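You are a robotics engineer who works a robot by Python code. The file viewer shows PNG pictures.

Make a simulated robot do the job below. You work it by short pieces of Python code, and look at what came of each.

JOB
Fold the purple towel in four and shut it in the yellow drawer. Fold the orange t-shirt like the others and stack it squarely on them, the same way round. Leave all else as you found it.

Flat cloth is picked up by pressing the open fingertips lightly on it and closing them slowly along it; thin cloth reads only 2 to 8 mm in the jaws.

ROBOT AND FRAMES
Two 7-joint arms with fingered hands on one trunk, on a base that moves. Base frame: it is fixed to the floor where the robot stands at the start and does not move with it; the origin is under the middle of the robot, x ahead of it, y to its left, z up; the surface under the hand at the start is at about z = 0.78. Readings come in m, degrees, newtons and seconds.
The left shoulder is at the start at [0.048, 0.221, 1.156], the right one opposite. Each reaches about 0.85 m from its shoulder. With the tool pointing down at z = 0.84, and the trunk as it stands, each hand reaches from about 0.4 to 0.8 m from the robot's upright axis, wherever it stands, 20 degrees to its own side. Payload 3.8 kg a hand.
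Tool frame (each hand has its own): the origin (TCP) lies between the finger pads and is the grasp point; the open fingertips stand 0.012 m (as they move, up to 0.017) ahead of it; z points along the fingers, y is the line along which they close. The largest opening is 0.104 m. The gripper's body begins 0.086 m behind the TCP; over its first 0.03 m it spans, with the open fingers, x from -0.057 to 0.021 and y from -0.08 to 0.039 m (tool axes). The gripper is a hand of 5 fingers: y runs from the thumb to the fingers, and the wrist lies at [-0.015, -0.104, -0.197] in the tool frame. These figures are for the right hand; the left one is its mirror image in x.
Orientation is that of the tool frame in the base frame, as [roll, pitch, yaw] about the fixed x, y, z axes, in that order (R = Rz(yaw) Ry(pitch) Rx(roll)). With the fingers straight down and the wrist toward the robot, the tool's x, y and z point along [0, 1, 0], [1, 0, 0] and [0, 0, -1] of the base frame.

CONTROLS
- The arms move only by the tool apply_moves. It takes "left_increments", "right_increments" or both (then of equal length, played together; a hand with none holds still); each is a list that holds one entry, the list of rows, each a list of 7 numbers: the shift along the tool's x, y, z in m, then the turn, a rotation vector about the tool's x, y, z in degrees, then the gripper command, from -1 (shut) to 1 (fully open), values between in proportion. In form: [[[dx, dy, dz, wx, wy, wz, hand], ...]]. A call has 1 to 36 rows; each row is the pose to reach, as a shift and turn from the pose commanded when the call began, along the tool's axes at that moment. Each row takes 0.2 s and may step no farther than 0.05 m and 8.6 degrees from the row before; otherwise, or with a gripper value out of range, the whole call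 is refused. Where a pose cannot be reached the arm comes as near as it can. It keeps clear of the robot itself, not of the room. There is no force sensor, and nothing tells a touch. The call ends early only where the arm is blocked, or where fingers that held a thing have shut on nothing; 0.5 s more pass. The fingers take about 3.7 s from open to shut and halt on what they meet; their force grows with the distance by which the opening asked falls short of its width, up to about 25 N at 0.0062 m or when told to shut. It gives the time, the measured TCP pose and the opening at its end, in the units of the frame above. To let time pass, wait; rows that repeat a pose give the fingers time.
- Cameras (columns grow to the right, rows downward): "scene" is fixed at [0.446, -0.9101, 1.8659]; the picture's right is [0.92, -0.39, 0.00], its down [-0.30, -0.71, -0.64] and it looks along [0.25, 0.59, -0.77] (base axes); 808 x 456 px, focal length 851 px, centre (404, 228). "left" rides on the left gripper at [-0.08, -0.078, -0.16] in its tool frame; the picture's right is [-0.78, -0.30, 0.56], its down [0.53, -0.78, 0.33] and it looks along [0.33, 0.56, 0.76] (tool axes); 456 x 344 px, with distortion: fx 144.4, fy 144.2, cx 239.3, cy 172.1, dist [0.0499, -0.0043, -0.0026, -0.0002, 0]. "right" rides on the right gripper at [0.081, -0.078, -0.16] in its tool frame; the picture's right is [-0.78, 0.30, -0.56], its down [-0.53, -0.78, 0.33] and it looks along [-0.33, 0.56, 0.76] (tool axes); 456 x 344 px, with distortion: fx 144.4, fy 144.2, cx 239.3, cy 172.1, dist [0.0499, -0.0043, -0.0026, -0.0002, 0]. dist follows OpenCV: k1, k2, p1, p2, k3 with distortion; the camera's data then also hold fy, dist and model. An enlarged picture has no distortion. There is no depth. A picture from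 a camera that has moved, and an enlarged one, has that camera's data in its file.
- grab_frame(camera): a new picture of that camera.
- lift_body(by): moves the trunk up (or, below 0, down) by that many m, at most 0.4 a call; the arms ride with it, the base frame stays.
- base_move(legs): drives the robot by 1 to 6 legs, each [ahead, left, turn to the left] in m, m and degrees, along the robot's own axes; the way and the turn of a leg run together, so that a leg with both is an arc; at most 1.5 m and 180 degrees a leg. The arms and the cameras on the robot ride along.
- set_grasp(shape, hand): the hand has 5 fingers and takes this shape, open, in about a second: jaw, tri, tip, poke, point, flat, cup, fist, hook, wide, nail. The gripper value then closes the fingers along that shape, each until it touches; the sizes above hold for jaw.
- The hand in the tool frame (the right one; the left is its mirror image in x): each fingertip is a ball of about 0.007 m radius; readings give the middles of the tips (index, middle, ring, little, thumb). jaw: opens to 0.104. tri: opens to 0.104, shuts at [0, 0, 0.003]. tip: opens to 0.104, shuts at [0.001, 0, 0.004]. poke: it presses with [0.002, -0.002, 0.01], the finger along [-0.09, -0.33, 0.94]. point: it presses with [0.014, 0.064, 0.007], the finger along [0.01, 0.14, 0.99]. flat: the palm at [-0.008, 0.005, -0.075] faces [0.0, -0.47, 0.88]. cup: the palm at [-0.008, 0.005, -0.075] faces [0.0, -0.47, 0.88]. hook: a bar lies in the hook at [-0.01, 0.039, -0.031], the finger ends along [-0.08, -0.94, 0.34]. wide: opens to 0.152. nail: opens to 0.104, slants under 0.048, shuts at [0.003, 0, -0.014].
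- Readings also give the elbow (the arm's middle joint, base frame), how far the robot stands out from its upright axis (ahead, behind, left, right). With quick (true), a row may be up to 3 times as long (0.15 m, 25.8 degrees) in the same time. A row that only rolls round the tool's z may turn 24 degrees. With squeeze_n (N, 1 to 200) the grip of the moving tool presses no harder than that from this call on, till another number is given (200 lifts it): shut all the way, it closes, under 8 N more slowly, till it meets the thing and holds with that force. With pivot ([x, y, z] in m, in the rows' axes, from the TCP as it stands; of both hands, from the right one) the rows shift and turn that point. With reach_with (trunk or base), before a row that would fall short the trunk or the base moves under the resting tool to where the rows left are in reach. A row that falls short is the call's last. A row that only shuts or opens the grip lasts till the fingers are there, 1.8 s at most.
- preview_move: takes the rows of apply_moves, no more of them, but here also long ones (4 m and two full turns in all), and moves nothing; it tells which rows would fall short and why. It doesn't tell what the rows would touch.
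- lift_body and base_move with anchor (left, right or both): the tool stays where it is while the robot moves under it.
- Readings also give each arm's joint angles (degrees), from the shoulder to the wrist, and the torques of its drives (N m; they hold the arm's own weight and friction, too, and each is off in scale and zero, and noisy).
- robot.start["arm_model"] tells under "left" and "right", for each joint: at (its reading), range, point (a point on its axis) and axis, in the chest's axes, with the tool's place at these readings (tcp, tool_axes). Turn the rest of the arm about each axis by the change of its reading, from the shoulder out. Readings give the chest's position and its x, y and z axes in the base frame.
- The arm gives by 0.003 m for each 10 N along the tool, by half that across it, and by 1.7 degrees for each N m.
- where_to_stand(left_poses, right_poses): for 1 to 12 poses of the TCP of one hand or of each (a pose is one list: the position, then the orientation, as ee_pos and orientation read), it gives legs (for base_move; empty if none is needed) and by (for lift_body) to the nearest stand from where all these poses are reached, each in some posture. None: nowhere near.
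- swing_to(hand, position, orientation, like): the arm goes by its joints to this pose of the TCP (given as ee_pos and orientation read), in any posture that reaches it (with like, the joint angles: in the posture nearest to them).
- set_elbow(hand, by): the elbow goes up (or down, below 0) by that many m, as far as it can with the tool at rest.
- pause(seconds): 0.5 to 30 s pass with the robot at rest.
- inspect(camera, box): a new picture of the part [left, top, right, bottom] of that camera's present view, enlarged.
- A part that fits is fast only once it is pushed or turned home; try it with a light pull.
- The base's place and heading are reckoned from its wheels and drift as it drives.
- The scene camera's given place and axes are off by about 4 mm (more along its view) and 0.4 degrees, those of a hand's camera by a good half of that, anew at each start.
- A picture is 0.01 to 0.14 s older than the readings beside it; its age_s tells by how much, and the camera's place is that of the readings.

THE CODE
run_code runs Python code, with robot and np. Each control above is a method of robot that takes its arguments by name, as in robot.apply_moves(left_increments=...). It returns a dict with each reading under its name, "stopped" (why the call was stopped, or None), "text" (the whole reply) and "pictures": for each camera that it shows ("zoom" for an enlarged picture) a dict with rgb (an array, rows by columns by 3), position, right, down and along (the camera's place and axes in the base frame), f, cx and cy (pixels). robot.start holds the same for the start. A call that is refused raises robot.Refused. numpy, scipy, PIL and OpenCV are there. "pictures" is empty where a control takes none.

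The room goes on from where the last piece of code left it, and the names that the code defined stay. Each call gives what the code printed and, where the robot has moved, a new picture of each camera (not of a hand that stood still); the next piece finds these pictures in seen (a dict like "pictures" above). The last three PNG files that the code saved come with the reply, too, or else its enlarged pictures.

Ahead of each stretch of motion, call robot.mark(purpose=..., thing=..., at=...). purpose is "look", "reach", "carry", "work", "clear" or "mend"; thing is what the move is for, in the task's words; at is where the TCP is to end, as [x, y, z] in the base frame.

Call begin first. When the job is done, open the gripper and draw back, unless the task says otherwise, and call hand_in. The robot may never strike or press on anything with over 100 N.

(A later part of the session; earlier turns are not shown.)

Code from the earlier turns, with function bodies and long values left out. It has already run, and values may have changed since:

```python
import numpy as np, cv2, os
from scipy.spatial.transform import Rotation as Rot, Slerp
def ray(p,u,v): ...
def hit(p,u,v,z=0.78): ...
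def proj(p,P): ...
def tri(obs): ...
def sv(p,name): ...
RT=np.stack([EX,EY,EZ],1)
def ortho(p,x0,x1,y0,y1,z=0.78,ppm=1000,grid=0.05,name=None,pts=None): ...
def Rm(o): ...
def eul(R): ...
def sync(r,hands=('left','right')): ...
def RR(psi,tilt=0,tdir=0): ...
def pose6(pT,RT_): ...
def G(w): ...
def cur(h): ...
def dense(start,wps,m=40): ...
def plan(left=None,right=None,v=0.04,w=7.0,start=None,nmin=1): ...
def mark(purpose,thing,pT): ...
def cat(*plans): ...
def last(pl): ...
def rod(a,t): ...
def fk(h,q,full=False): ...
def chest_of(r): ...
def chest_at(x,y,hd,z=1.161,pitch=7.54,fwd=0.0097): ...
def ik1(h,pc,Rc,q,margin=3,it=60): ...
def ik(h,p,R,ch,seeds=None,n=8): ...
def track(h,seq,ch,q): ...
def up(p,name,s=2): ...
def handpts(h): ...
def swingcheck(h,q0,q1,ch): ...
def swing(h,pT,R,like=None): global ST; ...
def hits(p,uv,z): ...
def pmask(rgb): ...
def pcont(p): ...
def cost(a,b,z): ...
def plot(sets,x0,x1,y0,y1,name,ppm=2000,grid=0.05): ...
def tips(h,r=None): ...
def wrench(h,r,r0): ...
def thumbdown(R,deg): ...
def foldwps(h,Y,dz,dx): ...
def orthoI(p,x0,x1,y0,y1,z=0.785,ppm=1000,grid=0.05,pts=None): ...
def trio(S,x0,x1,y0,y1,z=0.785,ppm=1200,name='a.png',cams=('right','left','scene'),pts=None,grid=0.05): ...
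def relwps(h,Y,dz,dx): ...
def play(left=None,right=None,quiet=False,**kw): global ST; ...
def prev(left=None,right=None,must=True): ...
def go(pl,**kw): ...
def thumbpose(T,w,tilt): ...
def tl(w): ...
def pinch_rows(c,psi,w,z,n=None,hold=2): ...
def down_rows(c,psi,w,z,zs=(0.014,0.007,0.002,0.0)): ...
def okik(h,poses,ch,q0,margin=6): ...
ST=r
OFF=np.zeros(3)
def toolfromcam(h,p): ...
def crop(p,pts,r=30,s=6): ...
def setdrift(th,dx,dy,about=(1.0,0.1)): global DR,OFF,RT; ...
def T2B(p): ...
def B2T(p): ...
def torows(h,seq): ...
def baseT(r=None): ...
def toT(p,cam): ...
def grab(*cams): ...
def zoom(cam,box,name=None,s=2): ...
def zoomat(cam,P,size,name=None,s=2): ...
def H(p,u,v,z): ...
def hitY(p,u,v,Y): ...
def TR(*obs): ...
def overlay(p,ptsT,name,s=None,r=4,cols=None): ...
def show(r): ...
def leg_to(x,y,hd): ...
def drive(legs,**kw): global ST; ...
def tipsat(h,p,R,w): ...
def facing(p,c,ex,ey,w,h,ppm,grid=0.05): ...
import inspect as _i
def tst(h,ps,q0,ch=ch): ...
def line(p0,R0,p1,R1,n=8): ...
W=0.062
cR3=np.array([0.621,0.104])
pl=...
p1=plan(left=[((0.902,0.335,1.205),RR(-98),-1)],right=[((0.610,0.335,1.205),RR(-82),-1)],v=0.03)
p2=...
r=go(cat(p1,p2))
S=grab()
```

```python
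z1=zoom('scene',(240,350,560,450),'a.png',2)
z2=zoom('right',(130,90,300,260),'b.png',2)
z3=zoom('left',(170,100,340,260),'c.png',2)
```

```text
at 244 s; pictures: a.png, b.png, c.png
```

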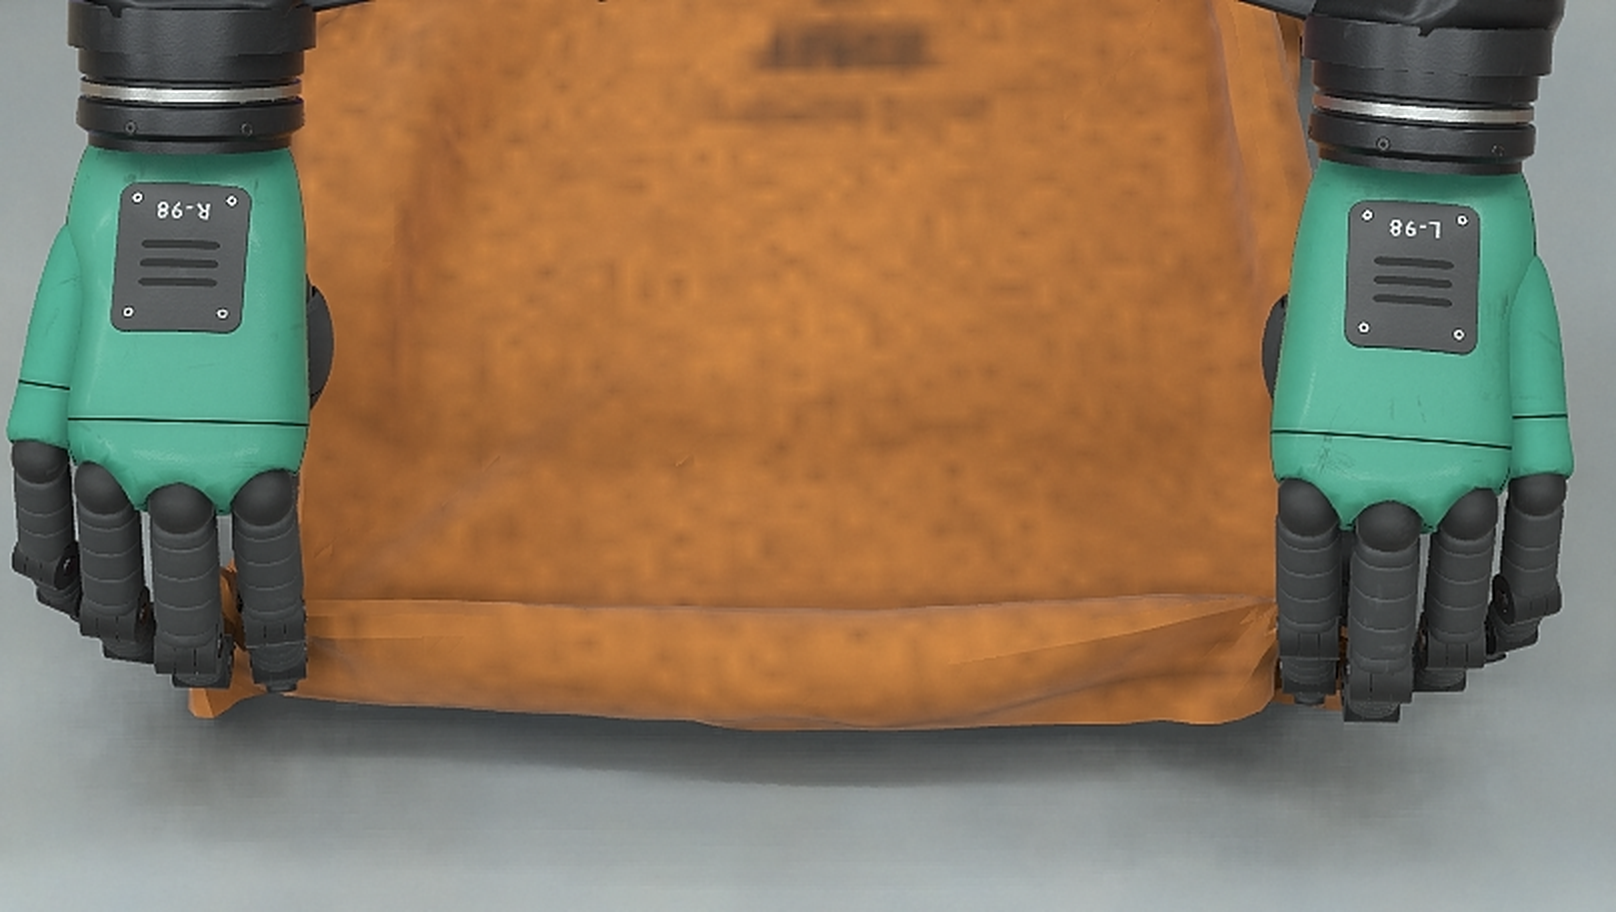

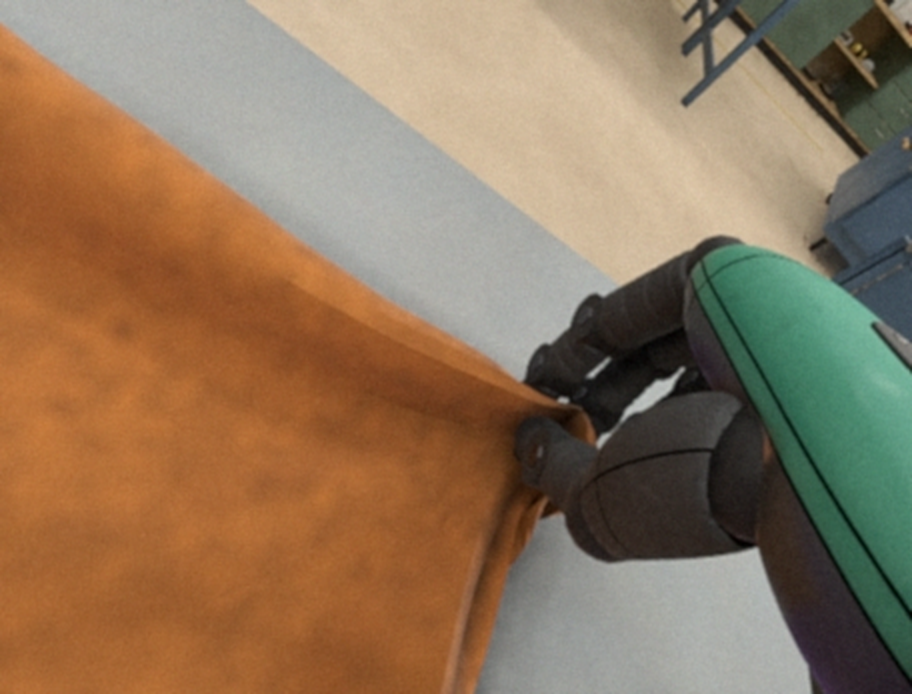

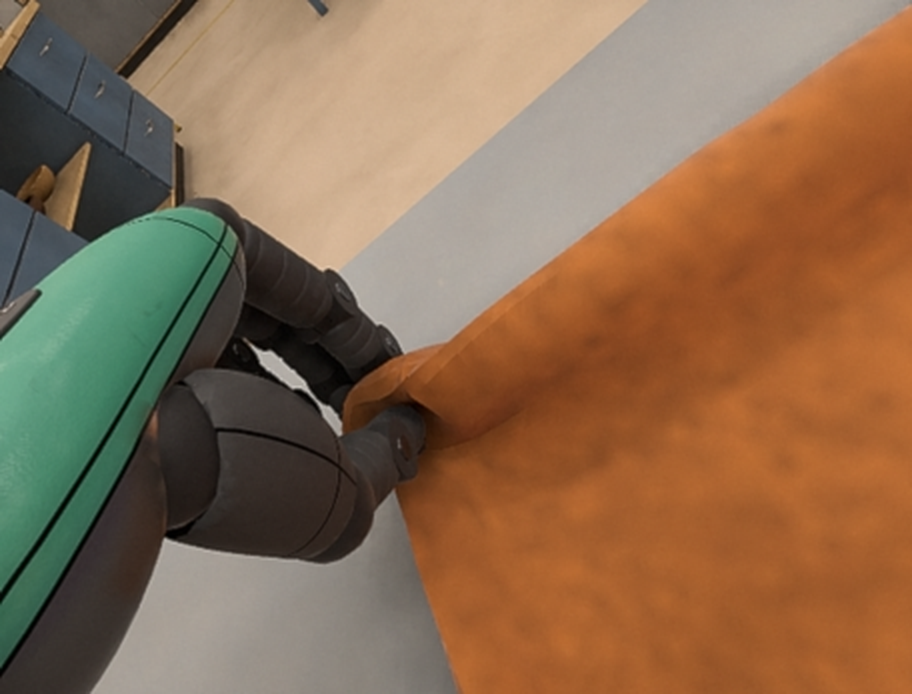

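```python
mark('clear','orange t-shirt',(0.902,-0.05,0.88))
xl,xr=0.901,0.611
RLv,RRv=RR(-95),RR(-90)
Ls=[((xl,-0.088,0.835),RR(-95,13,-90),-1),((xl,-0.085,0.852),RR(-95,13,-90),-1),((xl,-0.078,0.842),RR(-95,11,-90),-1),((xl,-0.066,0.826),RR(-95,7,-90),-1),((xl,-0.055,0.811),RR(-95,3,-90),-1),((xl,-0.048,0.80),RLv,-1),((xl,-0.048,0.7965),RLv,-1)]
Rs=[((xr,p[1],p[2]+0.004),RR(-90,t,-92),-1) for (p,_,_),t in zip(Ls,(13,13,11,7,3,0,0))]
n=9
for i in range(1,n+1):
    w=0.095*i/n;td=-4*i/n;dz=np.sin(np.deg2rad(4*i/n))*(w/2+0.007)
    Ls.append(((xl,-0.048,0.7950+dz),thumbdown(RLv,td),G(w)));Rs.append(((xr,-0.048,0.7995+dz),thumbdown(RRv,td),G(w)))
Ls=[(np.array(p),R,g) for p,R,g in Ls];Rs=[(np.array(p),R,g) for p,R,g in Rs]
a={'left':Ls,'right':Rs}
b=plan(left=[((xl,-0.048,0.83),RLv,G(0.09)),((0.95,0.06,0.95),RR(-90),G(0.07))],right=[((xr,-0.048,0.83),RRv,G(0.09)),((0.56,0.08,0.95),RR(-95),G(0.07))],start=last(a),v=0.04)
r=go(cat(a,b))
S=grab();z1=zoom('scene',(210,160,600,456),'a.png',2)
trio(S,0.45,1.08,-0.16,0.38,z=0.79,ppm=900,name='b.png')
```

```text
[23 rows] left hand would fall short: row 16 (row 16: the arm is stretched; short by 0.003 m and 1.0 degrees; another posture of the arm reaches the last pose; with reach_with the robot looks for a place from which the rows are in reach)
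right hand would fall short: row 16 (row 16: the arm is stretched; short by 0.003 m and 1.0 degrees; another posture of the arm reaches the last pose; with reach_with the robot looks for a place from which the rows are in reach)
Traceback (most recent call last):
  File "code99", line 13, in <module>
    r=go(cat(a,b))
  File "code26", line 34, in go
    prev(**pl);return play(**pl,**kw)
    ~~~~^^^^^^
  File "code26", line 31, in prev
    if must and not ok: raise RuntimeError('not in reach')
                        ^^^^^^^^^^^^^^^^^^^^^^^^^^^^^^^^^^
RuntimeError: not in reach
at 244 s; pictures: scene
```

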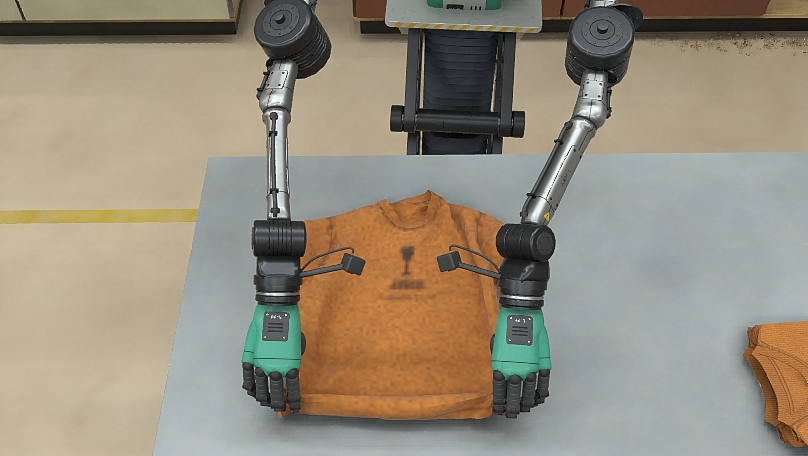

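```python
Y0=-0.044
Ls=[((xl,-0.088,0.835),RR(-95,13,-90),-1),((xl,-0.085,0.852),RR(-95,13,-90),-1),((xl,-0.077,0.842),RR(-95,11,-90),-1),((xl,-0.064,0.826),RR(-95,7,-90),-1),((xl,-0.052,0.811),RR(-95,3,-90),-1),((xl,Y0,0.80),RLv,-1),((xl,Y0,0.7965),RLv,-1)]
Rs=[((xr,p[1],p[2]+0.004),RR(-90,t,-92),-1) for (p,_,_),t in zip(Ls,(13,13,11,7,3,0,0))]
for i in range(1,n+1):
    w=0.095*i/n;td=-2.8*i/n;dz=np.sin(np.deg2rad(-td))*(w/2+0.007)
    Ls.append(((xl,Y0,0.7945+dz),thumbdown(RLv,td),G(w)));Rs.append(((xr,Y0,0.799+dz),thumbdown(RRv,td),G(w)))
Ls=[(np.array(p),R,g) for p,R,g in Ls];Rs=[(np.array(p),R,g) for p,R,g in Rs]
a={'left':Ls,'right':Rs}
b=plan(left=[((xl,Y0,0.83),RLv,G(0.09)),((0.97,0.10,0.96),RR(-90),G(0.07))],right=[((xr,Y0,0.83),RRv,G(0.09)),((0.54,0.12,0.96),RR(-95),G(0.07))],start=last(a),v=0.04)
r=go(cat(a,b))
S=grab();z1=zoom('scene',(210,160,600,456),'a.png',2)
trio(S,0.45,1.08,-0.16,0.38,z=0.79,ppm=900,name='b.png')
```

```text
[24 rows] every row is in reach
t=250.2 stop=None base=[  0.872   0.679 -93.37 ]
 left: [0.971 0.099 0.959] err[ 1.  -0.9 -0.8] y[ 0. -1. -0.] z[-0.01  0.   -1.  ] w=0.0703 q=[99, 45, -94, 104, 57, -71, 69]
 right: [0.541 0.12  0.96 ] err[ 0.7 -0.2 -0.1] y[-0.09 -1.    0.  ] z[-0. -0. -1.] w=0.0695 q=[84, 66, -76, 102, 61, -64, 42]
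at 250 s; pictures: scene, right, left, a.png, b.png
```

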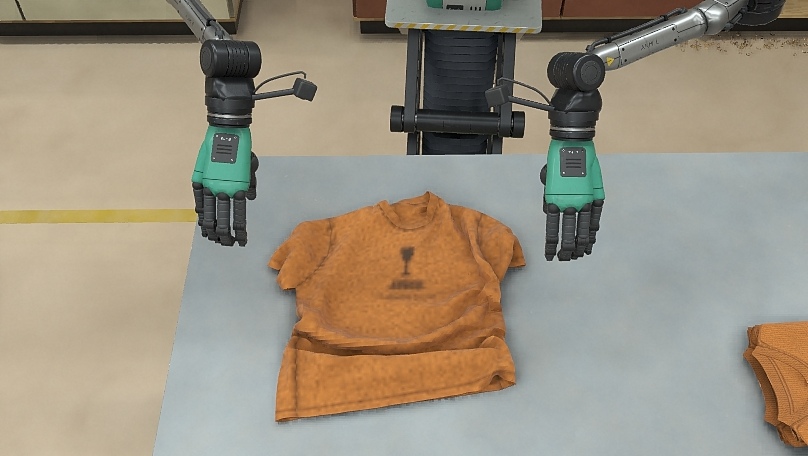

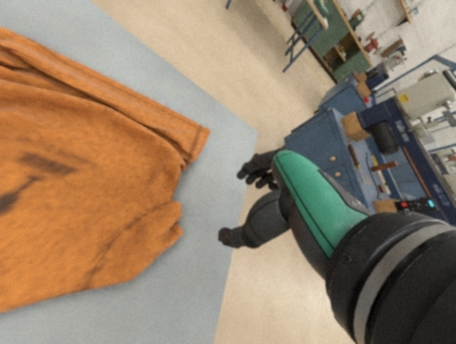

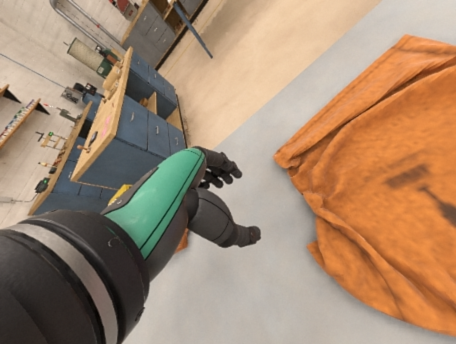

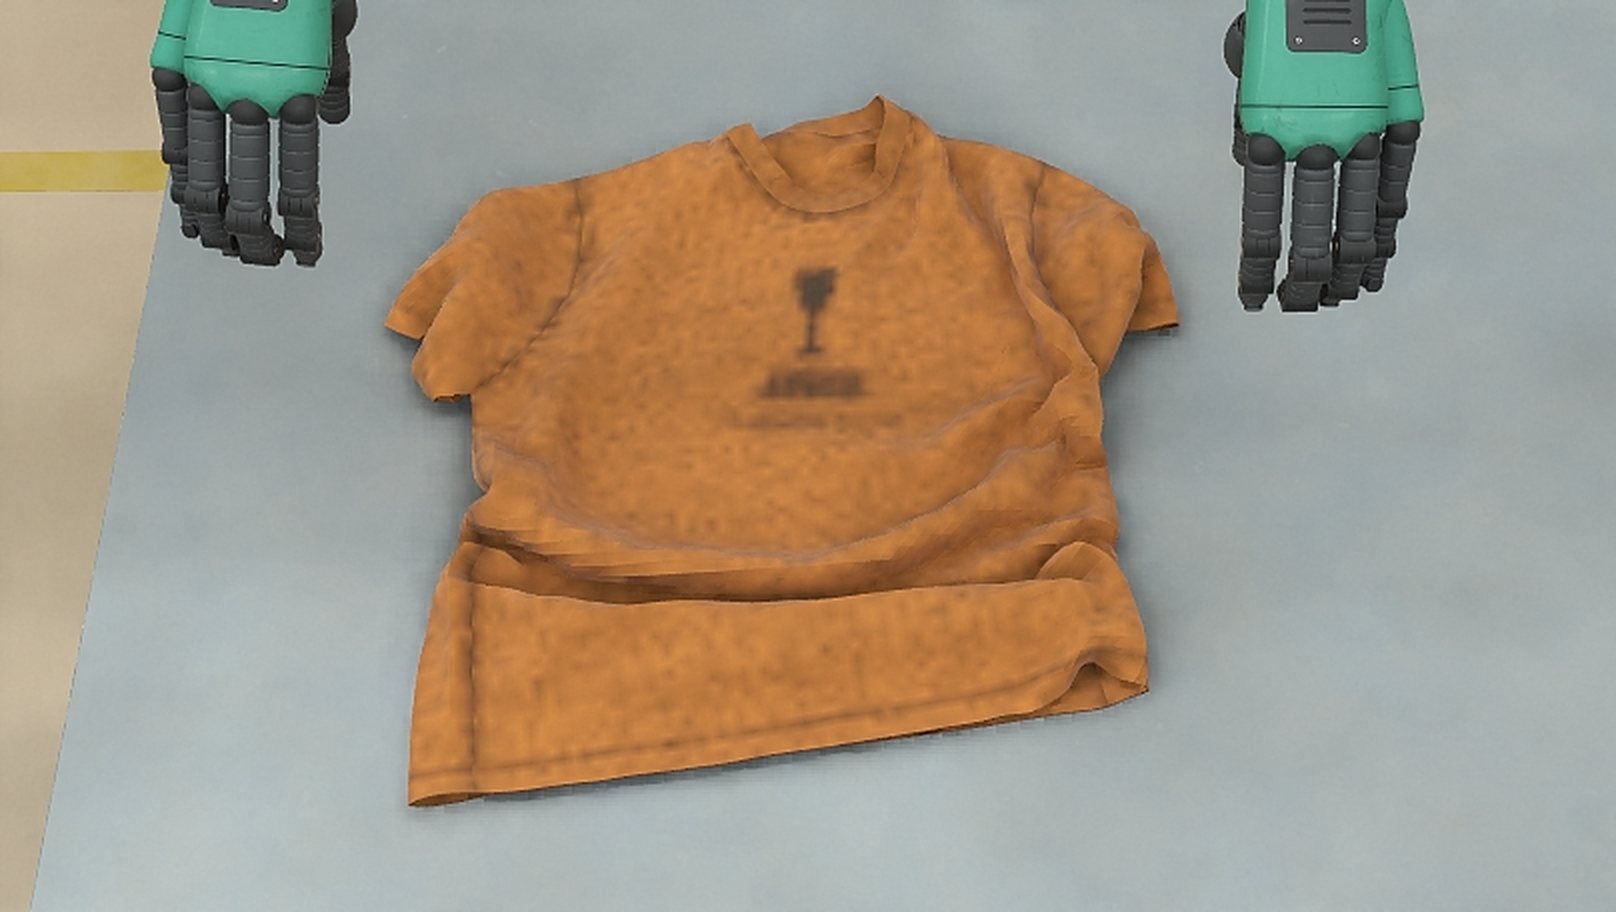

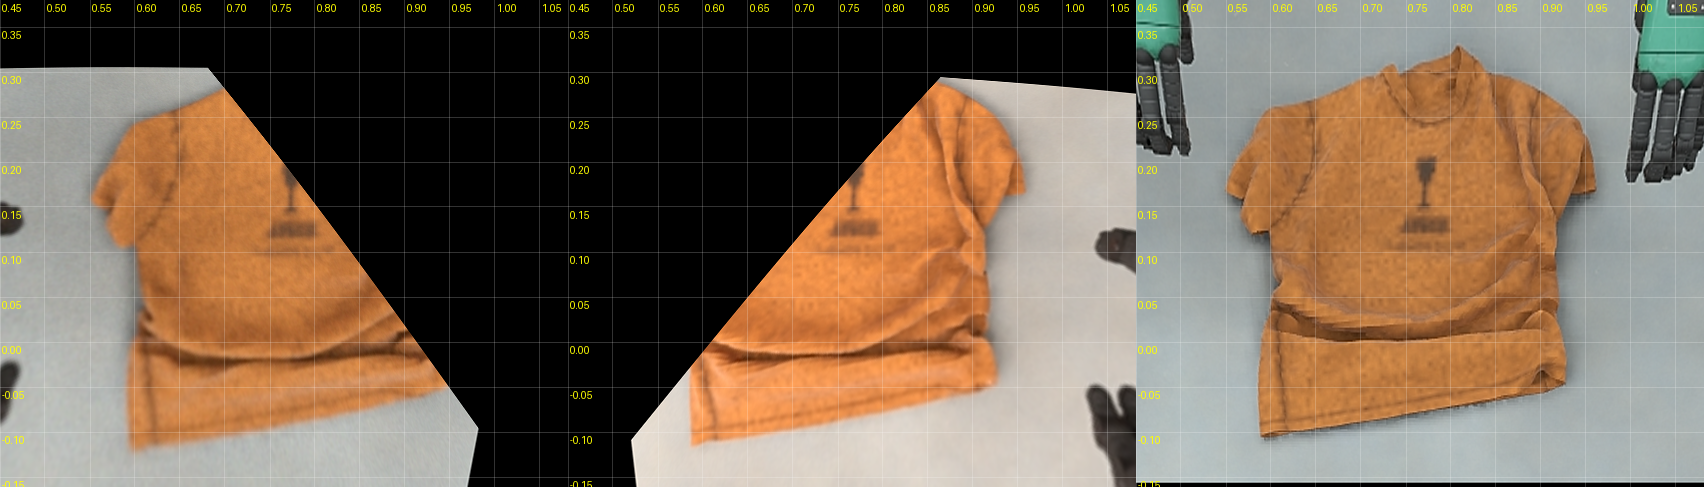

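```python
zs0=z1
def legs_via(pts):
    x0,y0,h0=baseT();L=[]
    for x,y,hd in pts:
        dh=(hd-h0+180)%360-180;a=np.deg2rad(h0+dh/2);d=np.array([x-x0,y-y0])
        k=1 if abs(dh)<1e-3 else np.deg2rad(dh/2)/np.sin(np.deg2rad(dh/2))
        L.append([float(k*(d@[np.cos(a),np.sin(a)])),float(k*(d@[-np.sin(a),np.cos(a)])),float(dh)]);x0,y0,h0=x,y,hd
    return L
mark('reach','orange t-shirt',(0.67,0.27,0.80))
L=legs_via([(0.81,0.82,-85),(0.35,0.84,-50),(0.02,0.50,-15),(0.07,0.08,0)]);print(np.round(L,2))
r=drive(L)
S=grab()
overlay(S['scene'],list(tips('left'))+list(tips('right')),'a.png',s=2)
trio(S,0.38,1.08,-0.28,0.46,z=0.786,ppm=750,name='b.png')
```

```text
[[-0.14 -0.06  8.37]
 [-0.2  -0.42 35.  ]
 [-0.1  -0.47 35.  ]
 [ 0.1  -0.41 15.  ]]
t=260.1 stop=None base=[0.075 0.09  0.63 ]
 left: [0.648 0.232 0.959] err[0. 0. 0.] y[ 1.    0.07 -0.  ] z[-0.   -0.01 -1.  ] w=0.0703 q=[99, 45, -94, 104, 57, -71, 69]
 right: [ 0.656 -0.198  0.961] err[0. 0. 0.] y[ 1.   -0.02  0.  ] z[ 0. -0. -1.] w=0.0695 q=[84, 66, -76, 102, 62, -64, 42]
[0.65, 0.38, 0.47, 0.54]
at 260 s; pictures: scene, right, left, a.png, b.png
```

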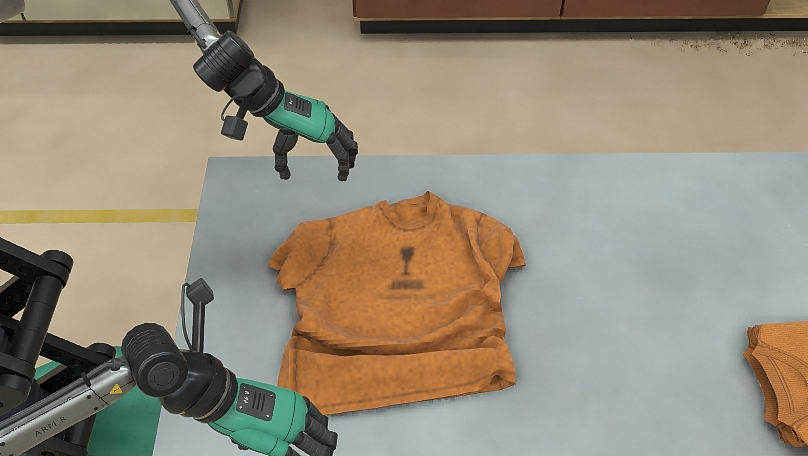

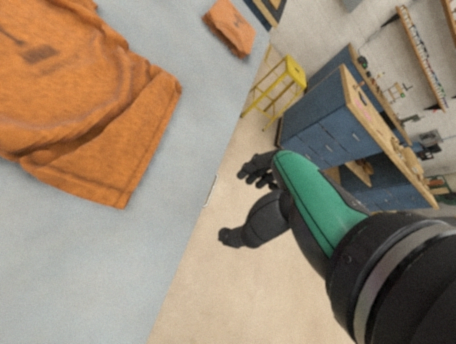

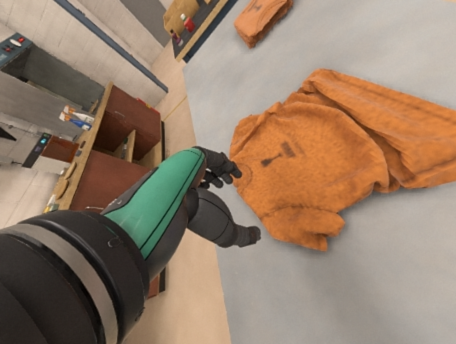

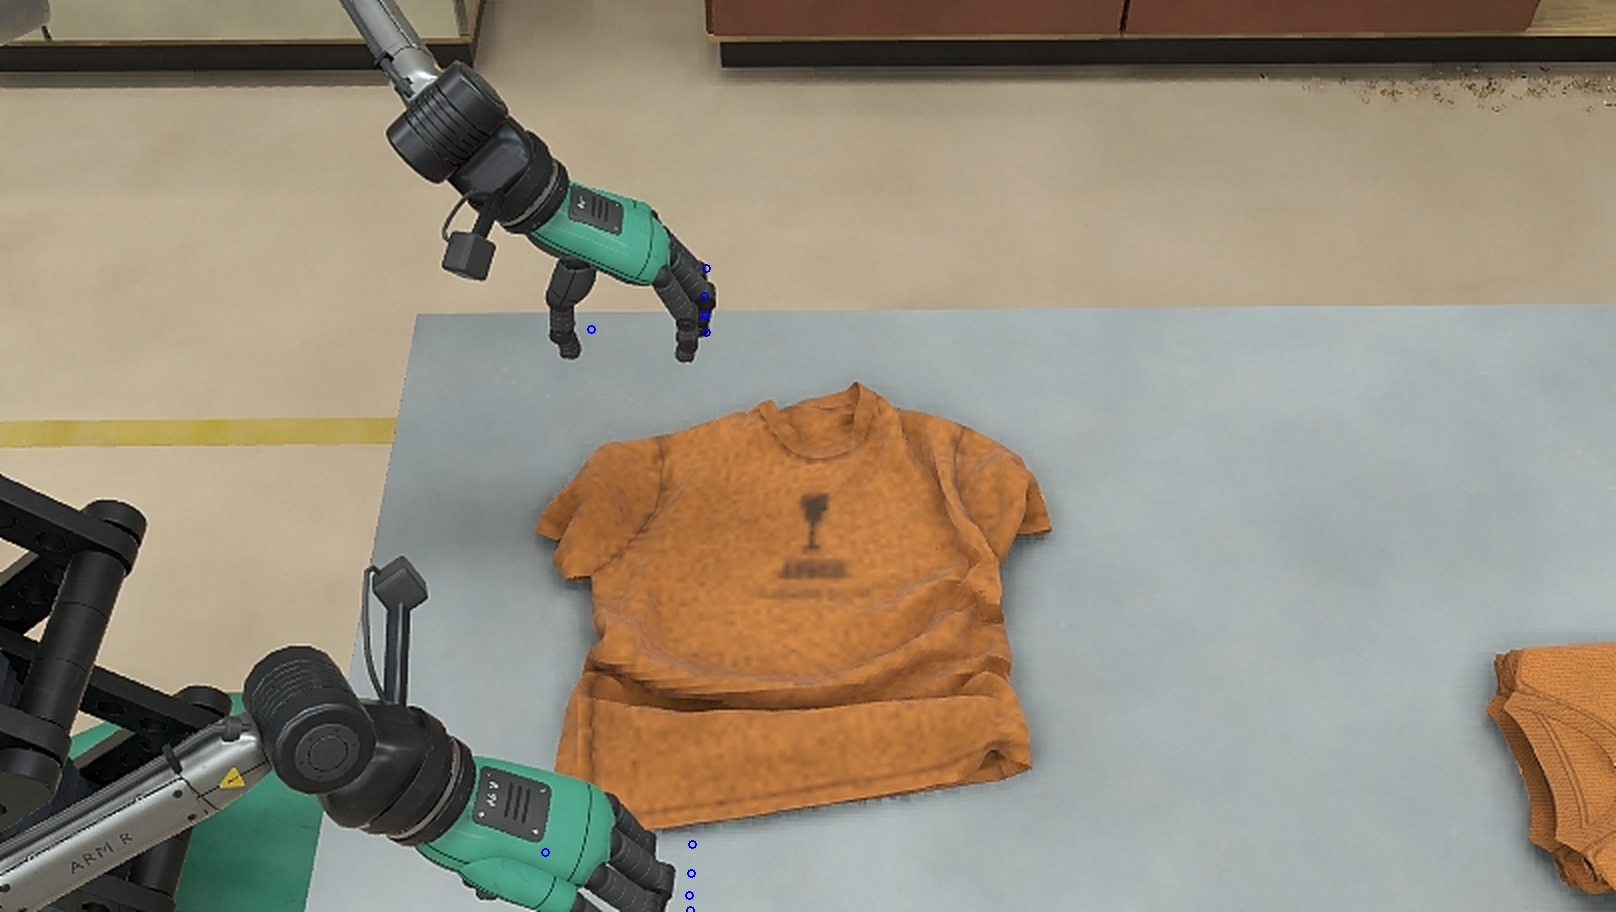

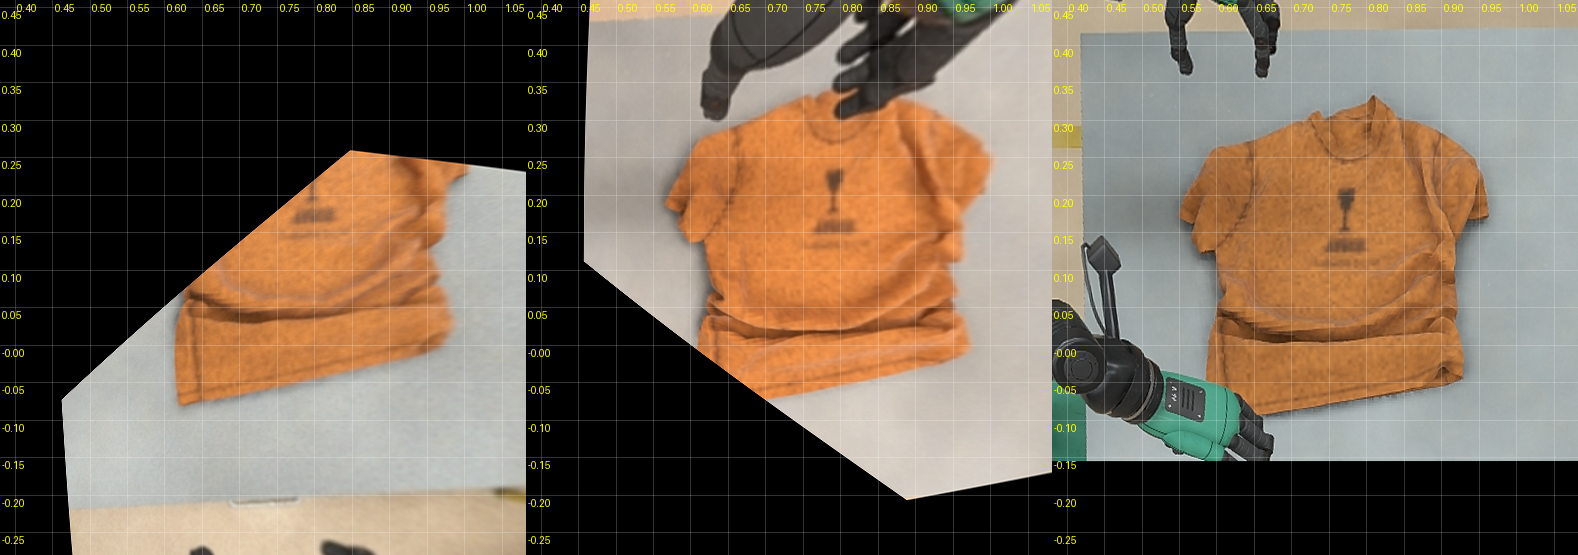

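```python
sc=dict(S['scene'],s=2);tp=tips('left')
for (u,v),t in(((571,349),tp[4]),((686,352),tp[0])): print(t.round(3),H(sc,u,v,t[2]),(t-H(sc,u,v,t[2])).round(3))
def adddrift(th,told,true):
    """present frame is off: it tells 'told' for 'true' and is turned by th"""
    global RT,OFF
    Rz=Rot.from_euler('z',th,degrees=True).as_matrix();told=np.r_[told[:2],0];true=np.r_[true[:2],0]
    pB=RT@told+OFF;RT=RT@Rz;OFF=pB-RT@true
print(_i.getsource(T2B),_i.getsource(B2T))
zr=zoomat('right',(1.40,-0.02,0.82),0.34,'b.png',2);zl=zoomat('left',(1.40,-0.02,0.82),0.34,'c.png',2)
zs=zoom('scene',(690,300,808,456),'a.png',2)
```

```text
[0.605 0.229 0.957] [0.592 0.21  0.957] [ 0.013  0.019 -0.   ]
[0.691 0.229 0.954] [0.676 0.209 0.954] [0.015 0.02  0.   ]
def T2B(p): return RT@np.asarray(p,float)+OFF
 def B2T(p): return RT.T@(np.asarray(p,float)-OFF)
at 260 s; pictures: b.png, c.png, a.png
```

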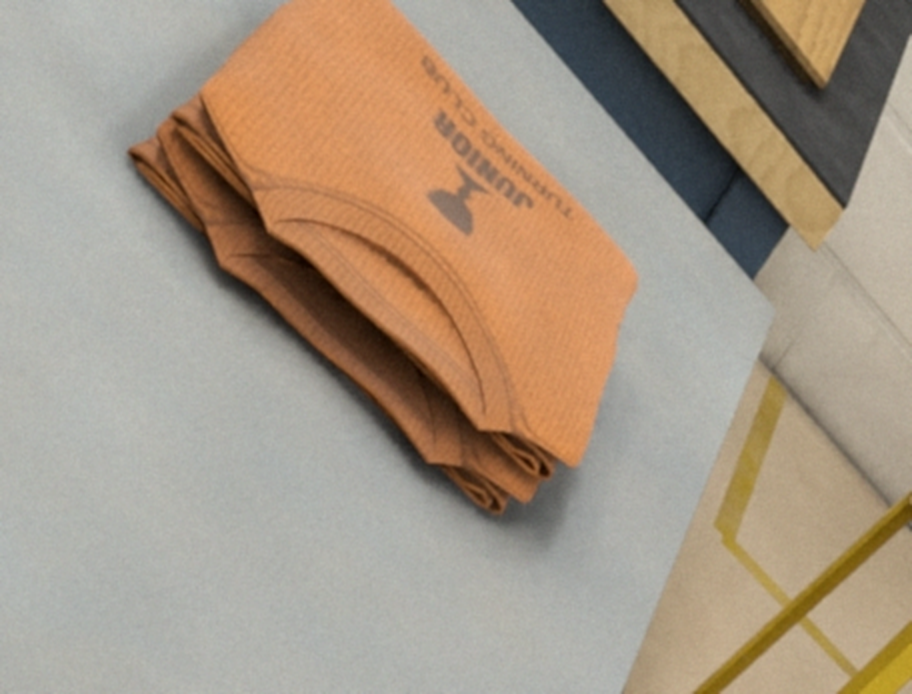

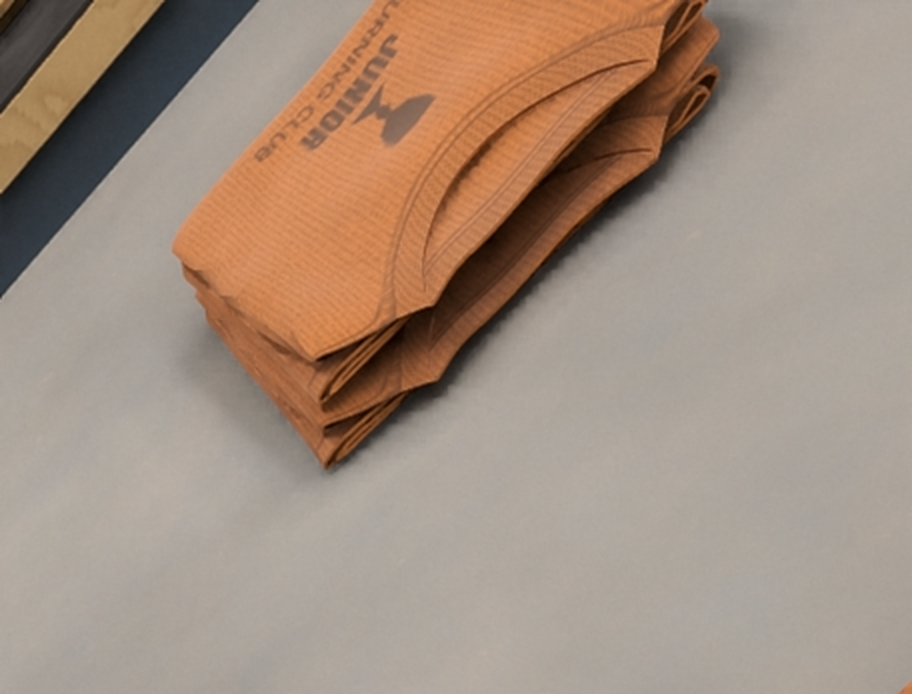

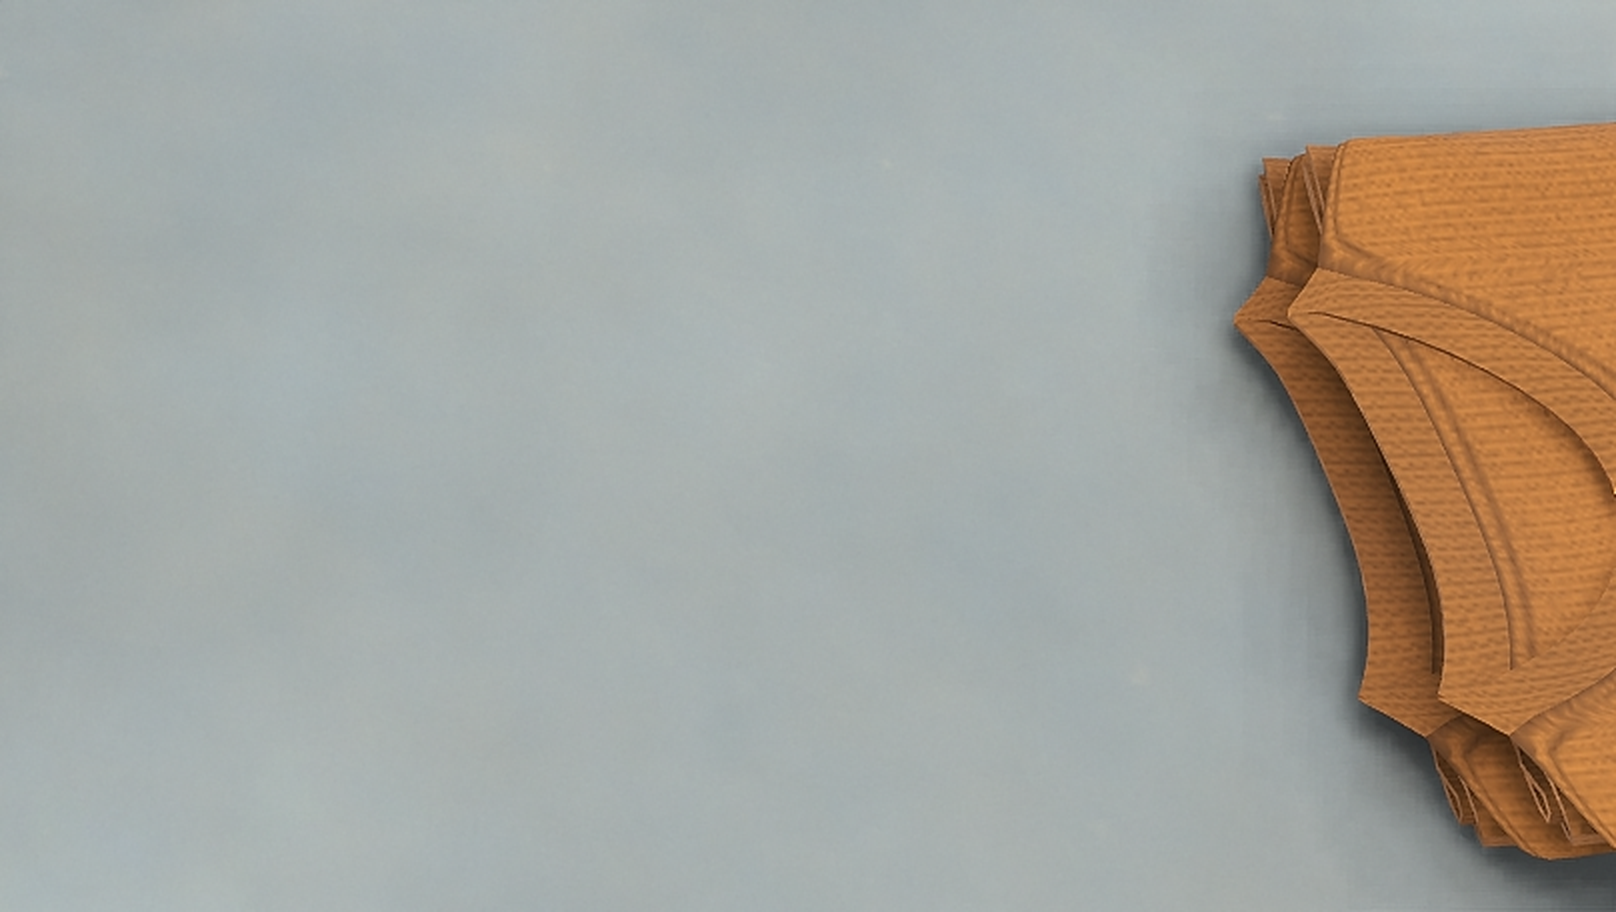

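```python
from scipy.optimize import least_squares
def mv(p,th,told,true):
    Rz=Rot.from_euler('z',-th,degrees=True).as_matrix();q=dict(p)
    q['position']=Rz@(p['position']-np.r_[told,0])+np.r_[true,0]
    for k in('right','down','along'): q[k]=Rz@p[k]
    return q
told=np.array([0.648,0.229]);true=told-[0.014,0.0195]
F={'tipA':((270,230),(433,305),(1290,316)),'tipB':((480,428),(657,68),(1440,698)),'shA':((203,93),(315,362),(1345,142)),'botA':((130,152),(328,468),(1263,158))}
for th in(0.5,1,1.5,2,2.5):
    a,b=mv(zr,th,told,true),mv(zl,th,told,true)
    print(th,[TR((a,*f[0]),(b,*f[1]),(zs,*f[2])) for f in F.values()])
```

```text
0.5 [(array([1.271, 0.006, 0.823]), 0.0191), (array([ 1.279, -0.098,  0.824]), 0.0193), (array([1.293, 0.052, 0.831]), 0.0191), (array([1.286, 0.068, 0.799]), 0.0186)]
1 [(array([1.269, 0.002, 0.824]), 0.016), (array([ 1.277, -0.102,  0.825]), 0.0159), (array([1.291, 0.048, 0.832]), 0.016), (array([1.284, 0.063, 0.8  ]), 0.0156)]
1.5 [(array([ 1.267, -0.002,  0.825]), 0.0129), (array([ 1.275, -0.106,  0.826]), 0.013), (array([1.289, 0.043, 0.833]), 0.0132), (array([1.282, 0.059, 0.802]), 0.0132)]
2 [(array([ 1.265, -0.007,  0.826]), 0.0112), (array([ 1.272, -0.11 ,  0.827]), 0.0113), (array([1.287, 0.039, 0.834]), 0.0115), (array([1.281, 0.054, 0.803]), 0.0115)]
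2.5 [(array([ 1.263, -0.011,  0.827]), 0.0096), (array([ 1.27 , -0.115,  0.828]), 0.0095), (array([1.285, 0.034, 0.835]), 0.0099), (array([1.279, 0.05 , 0.804]), 0.0099)]
at 260 s; pictures: none, as the robot has not moved
```

```python
adddrift(1.5,told,true);print(baseT())
cL=np.array([0.677,0.253]);cR=np.array([0.660,-0.068]);W=0.062
mark('reach','orange t-shirt',(*cL,0.794))
a=plan(left=[((*(cL+[-0.005,-0.005]),0.87),RR(0),G(W)),((*cL,0.822),thumbdown(RR(0),1.5),G(W))],
       right=[((*(cR+[0,-0.03]),0.87),RR(6),G(W)),((*cR,0.826),thumbdown(RR(8),1.5),G(W))],v=0.04)
d={'left':down_rows(cL,0,W,0.7935),'right':down_rows(cR,8,W,0.798)}
r=go(cat(a,d))
z1=zoom('scene',(230,150,600,456),'a.png',2)
zoomat('right',(*cR,0.79),0.22,'b.png',2);zoomat('left',(*cL,0.79),0.22,'c.png',2)
```

```text
(np.float64(0.05719818093355323), np.float64(0.08584447004672702), np.float64(-0.8700000000000045))
[11 rows] every row is in reach
t=262.7 stop=None base=[ 0.057  0.086 -0.87 ]
 left: [0.678 0.253 0.795] err[ 0.8 -0.5  2. ] y[1.   0.   0.03] z[ 0.03  0.   -1.  ] w=0.0623 q=[83, 41, -100, 85, 43, -49, 68]
 right: [ 0.66  -0.068  0.799] err[ 0.4 -0.4  0.9] y[0.99 0.13 0.03] z[ 0.03  0.   -1.  ] w=0.0616 q=[71, 42, -84, 88, 41, -51, 52]
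at 263 s; pictures: scene, right, left, a.png, b.png, c.png
```

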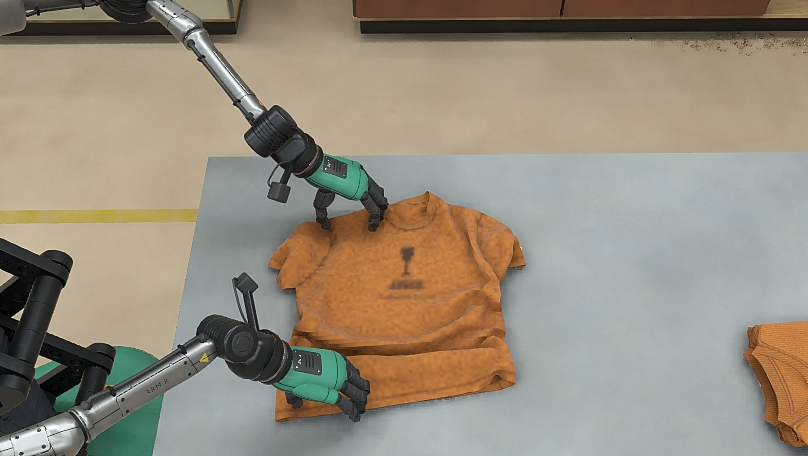

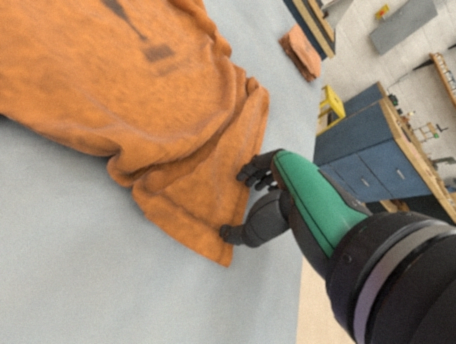

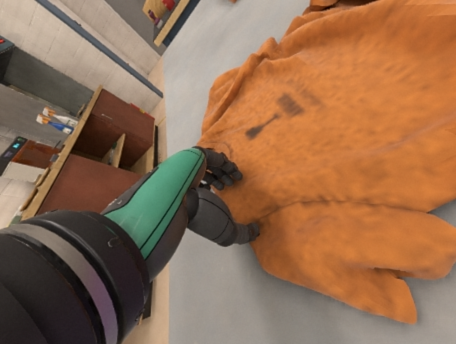

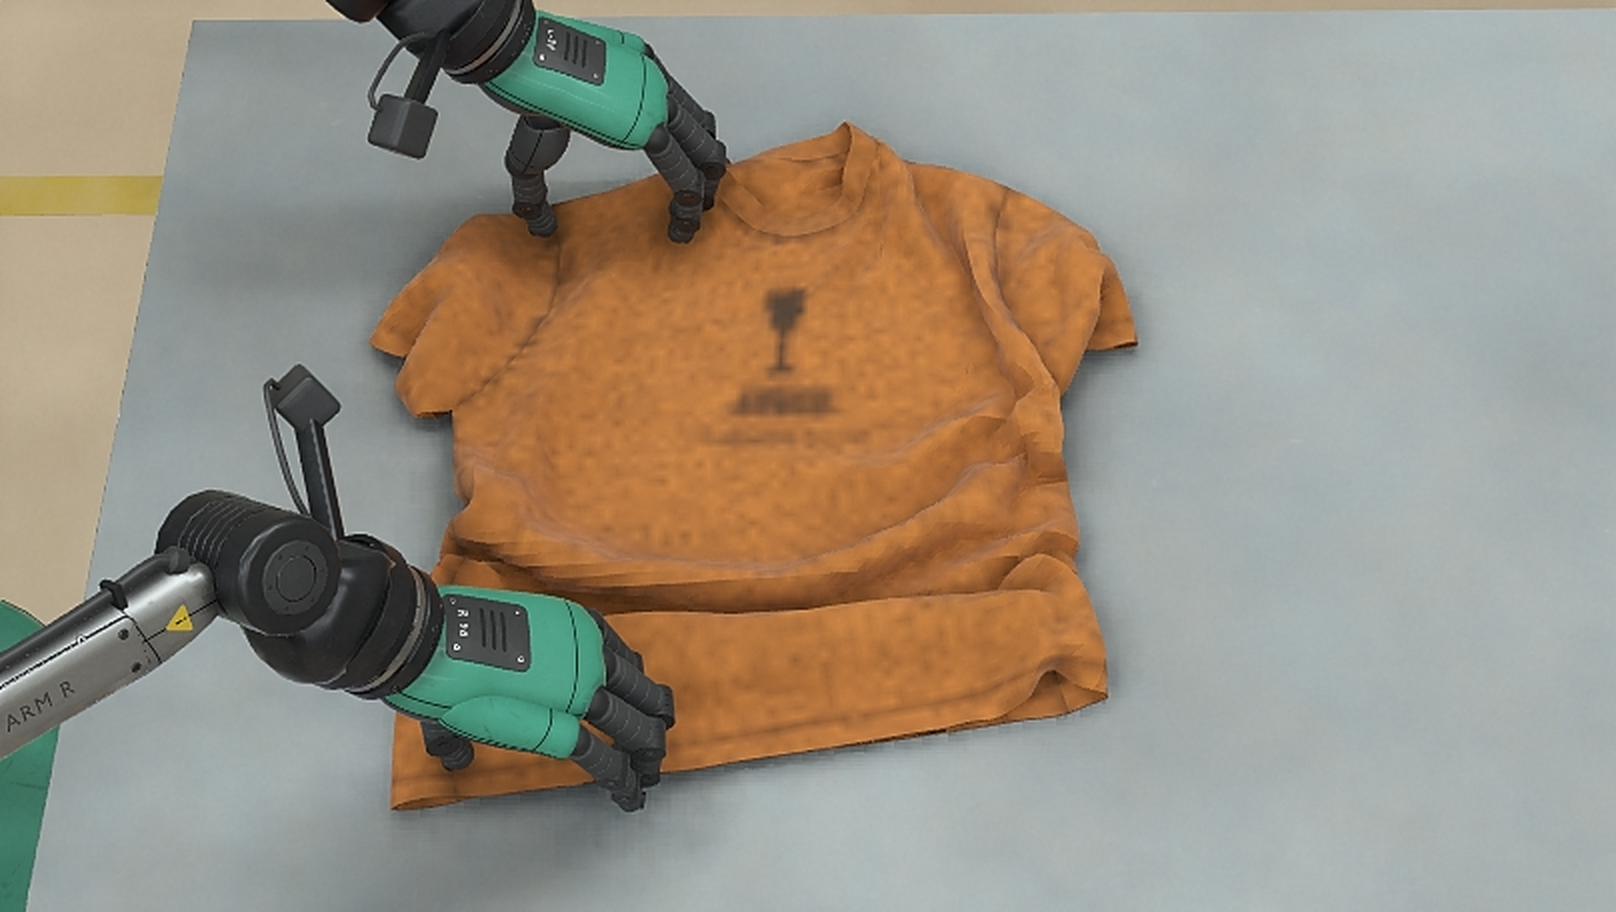

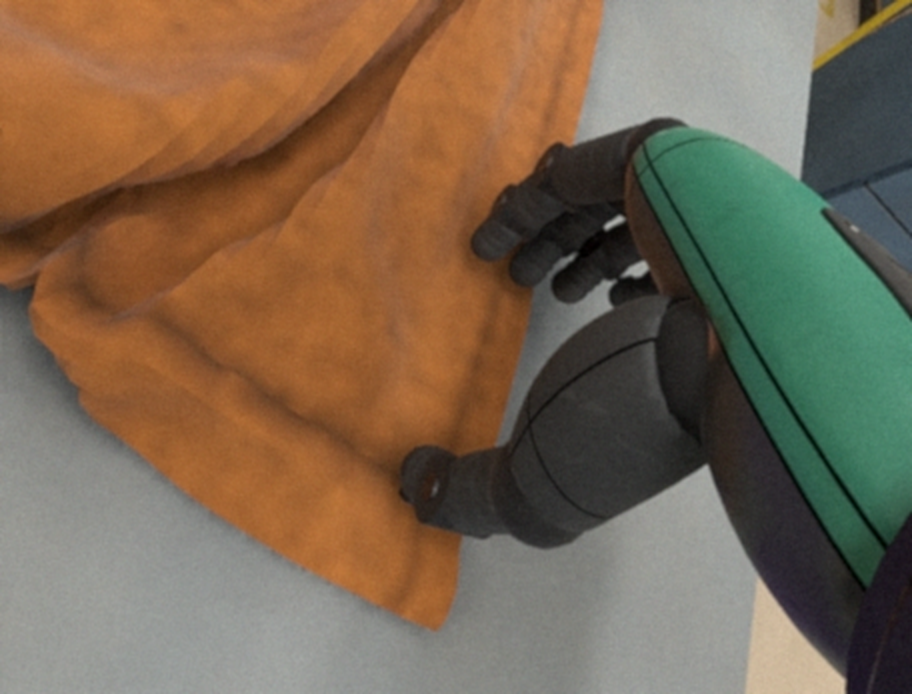

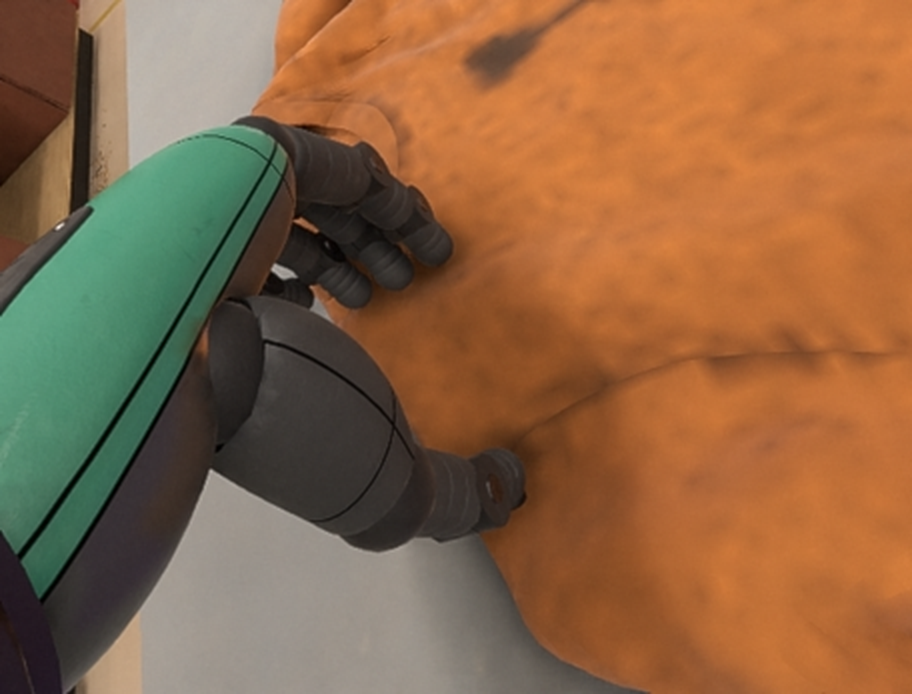

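```python
r=play(left=pinch_rows(cL,0,W,0.7935,hold=1),right=pinch_rows(cR,8,W,0.797,hold=1))
assert r['right_gripper_width']>0.002 and r['left_gripper_width']>0.002
mark('work','orange t-shirt',(0.76,0.253,0.985))
pl=plan(left=[((0.682,0.256,0.83),RR(0,3,0),-1),((0.765,0.258,0.985),RR(0,25,0),-1)],
        right=[((0.672,-0.105,0.833),RR(4,3,0),-1),((0.765,-0.117,0.988),RR(0,25,0),-1)],v=0.025)
r=go(pl);r_up=r
S=grab();z1=zoom('scene',(230,100,600,440),'a.png',2);up(S['right'],'b.png',2);up(S['left'],'c.png',2)
```

```text
t=265.9 stop=None base=[ 0.057  0.086 -0.87 ]
 left: [0.677 0.252 0.795] err[-0.2 -1.2  1.7] y[ 1.   -0.    0.05] z[ 0.05  0.   -1.  ] w=0.011 q=[82, 42, -100, 87, 40, -49, 70]
 right: [ 0.66  -0.069  0.798] err[ 0.3 -0.8  1.2] y[0.99 0.14 0.06] z[ 0.06  0.01 -1.  ] w=0.0103 q=[70, 42, -84, 89, 38, -50, 54]
[12 rows] every row is in reach
t=269.1 stop=None base=[ 0.057  0.086 -0.87 ]
 left: [0.766 0.256 0.985] err[ 0.5 -1.5  0.1] y[ 0.91 -0.    0.42] z[ 0.42 -0.   -0.91] w=0.0061 q=[94, 44, -93, 89, 31, -49, 71]
 right: [ 0.765 -0.118  0.988] err[ 0.4 -1.  -0.4] y[0.91 0.   0.42] z[ 0.42 -0.   -0.91] w=0.0068 q=[81, 45, -76, 88, 30, -49, 58]
at 270 s; pictures: scene, right, left, a.png, b.png, c.png
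```

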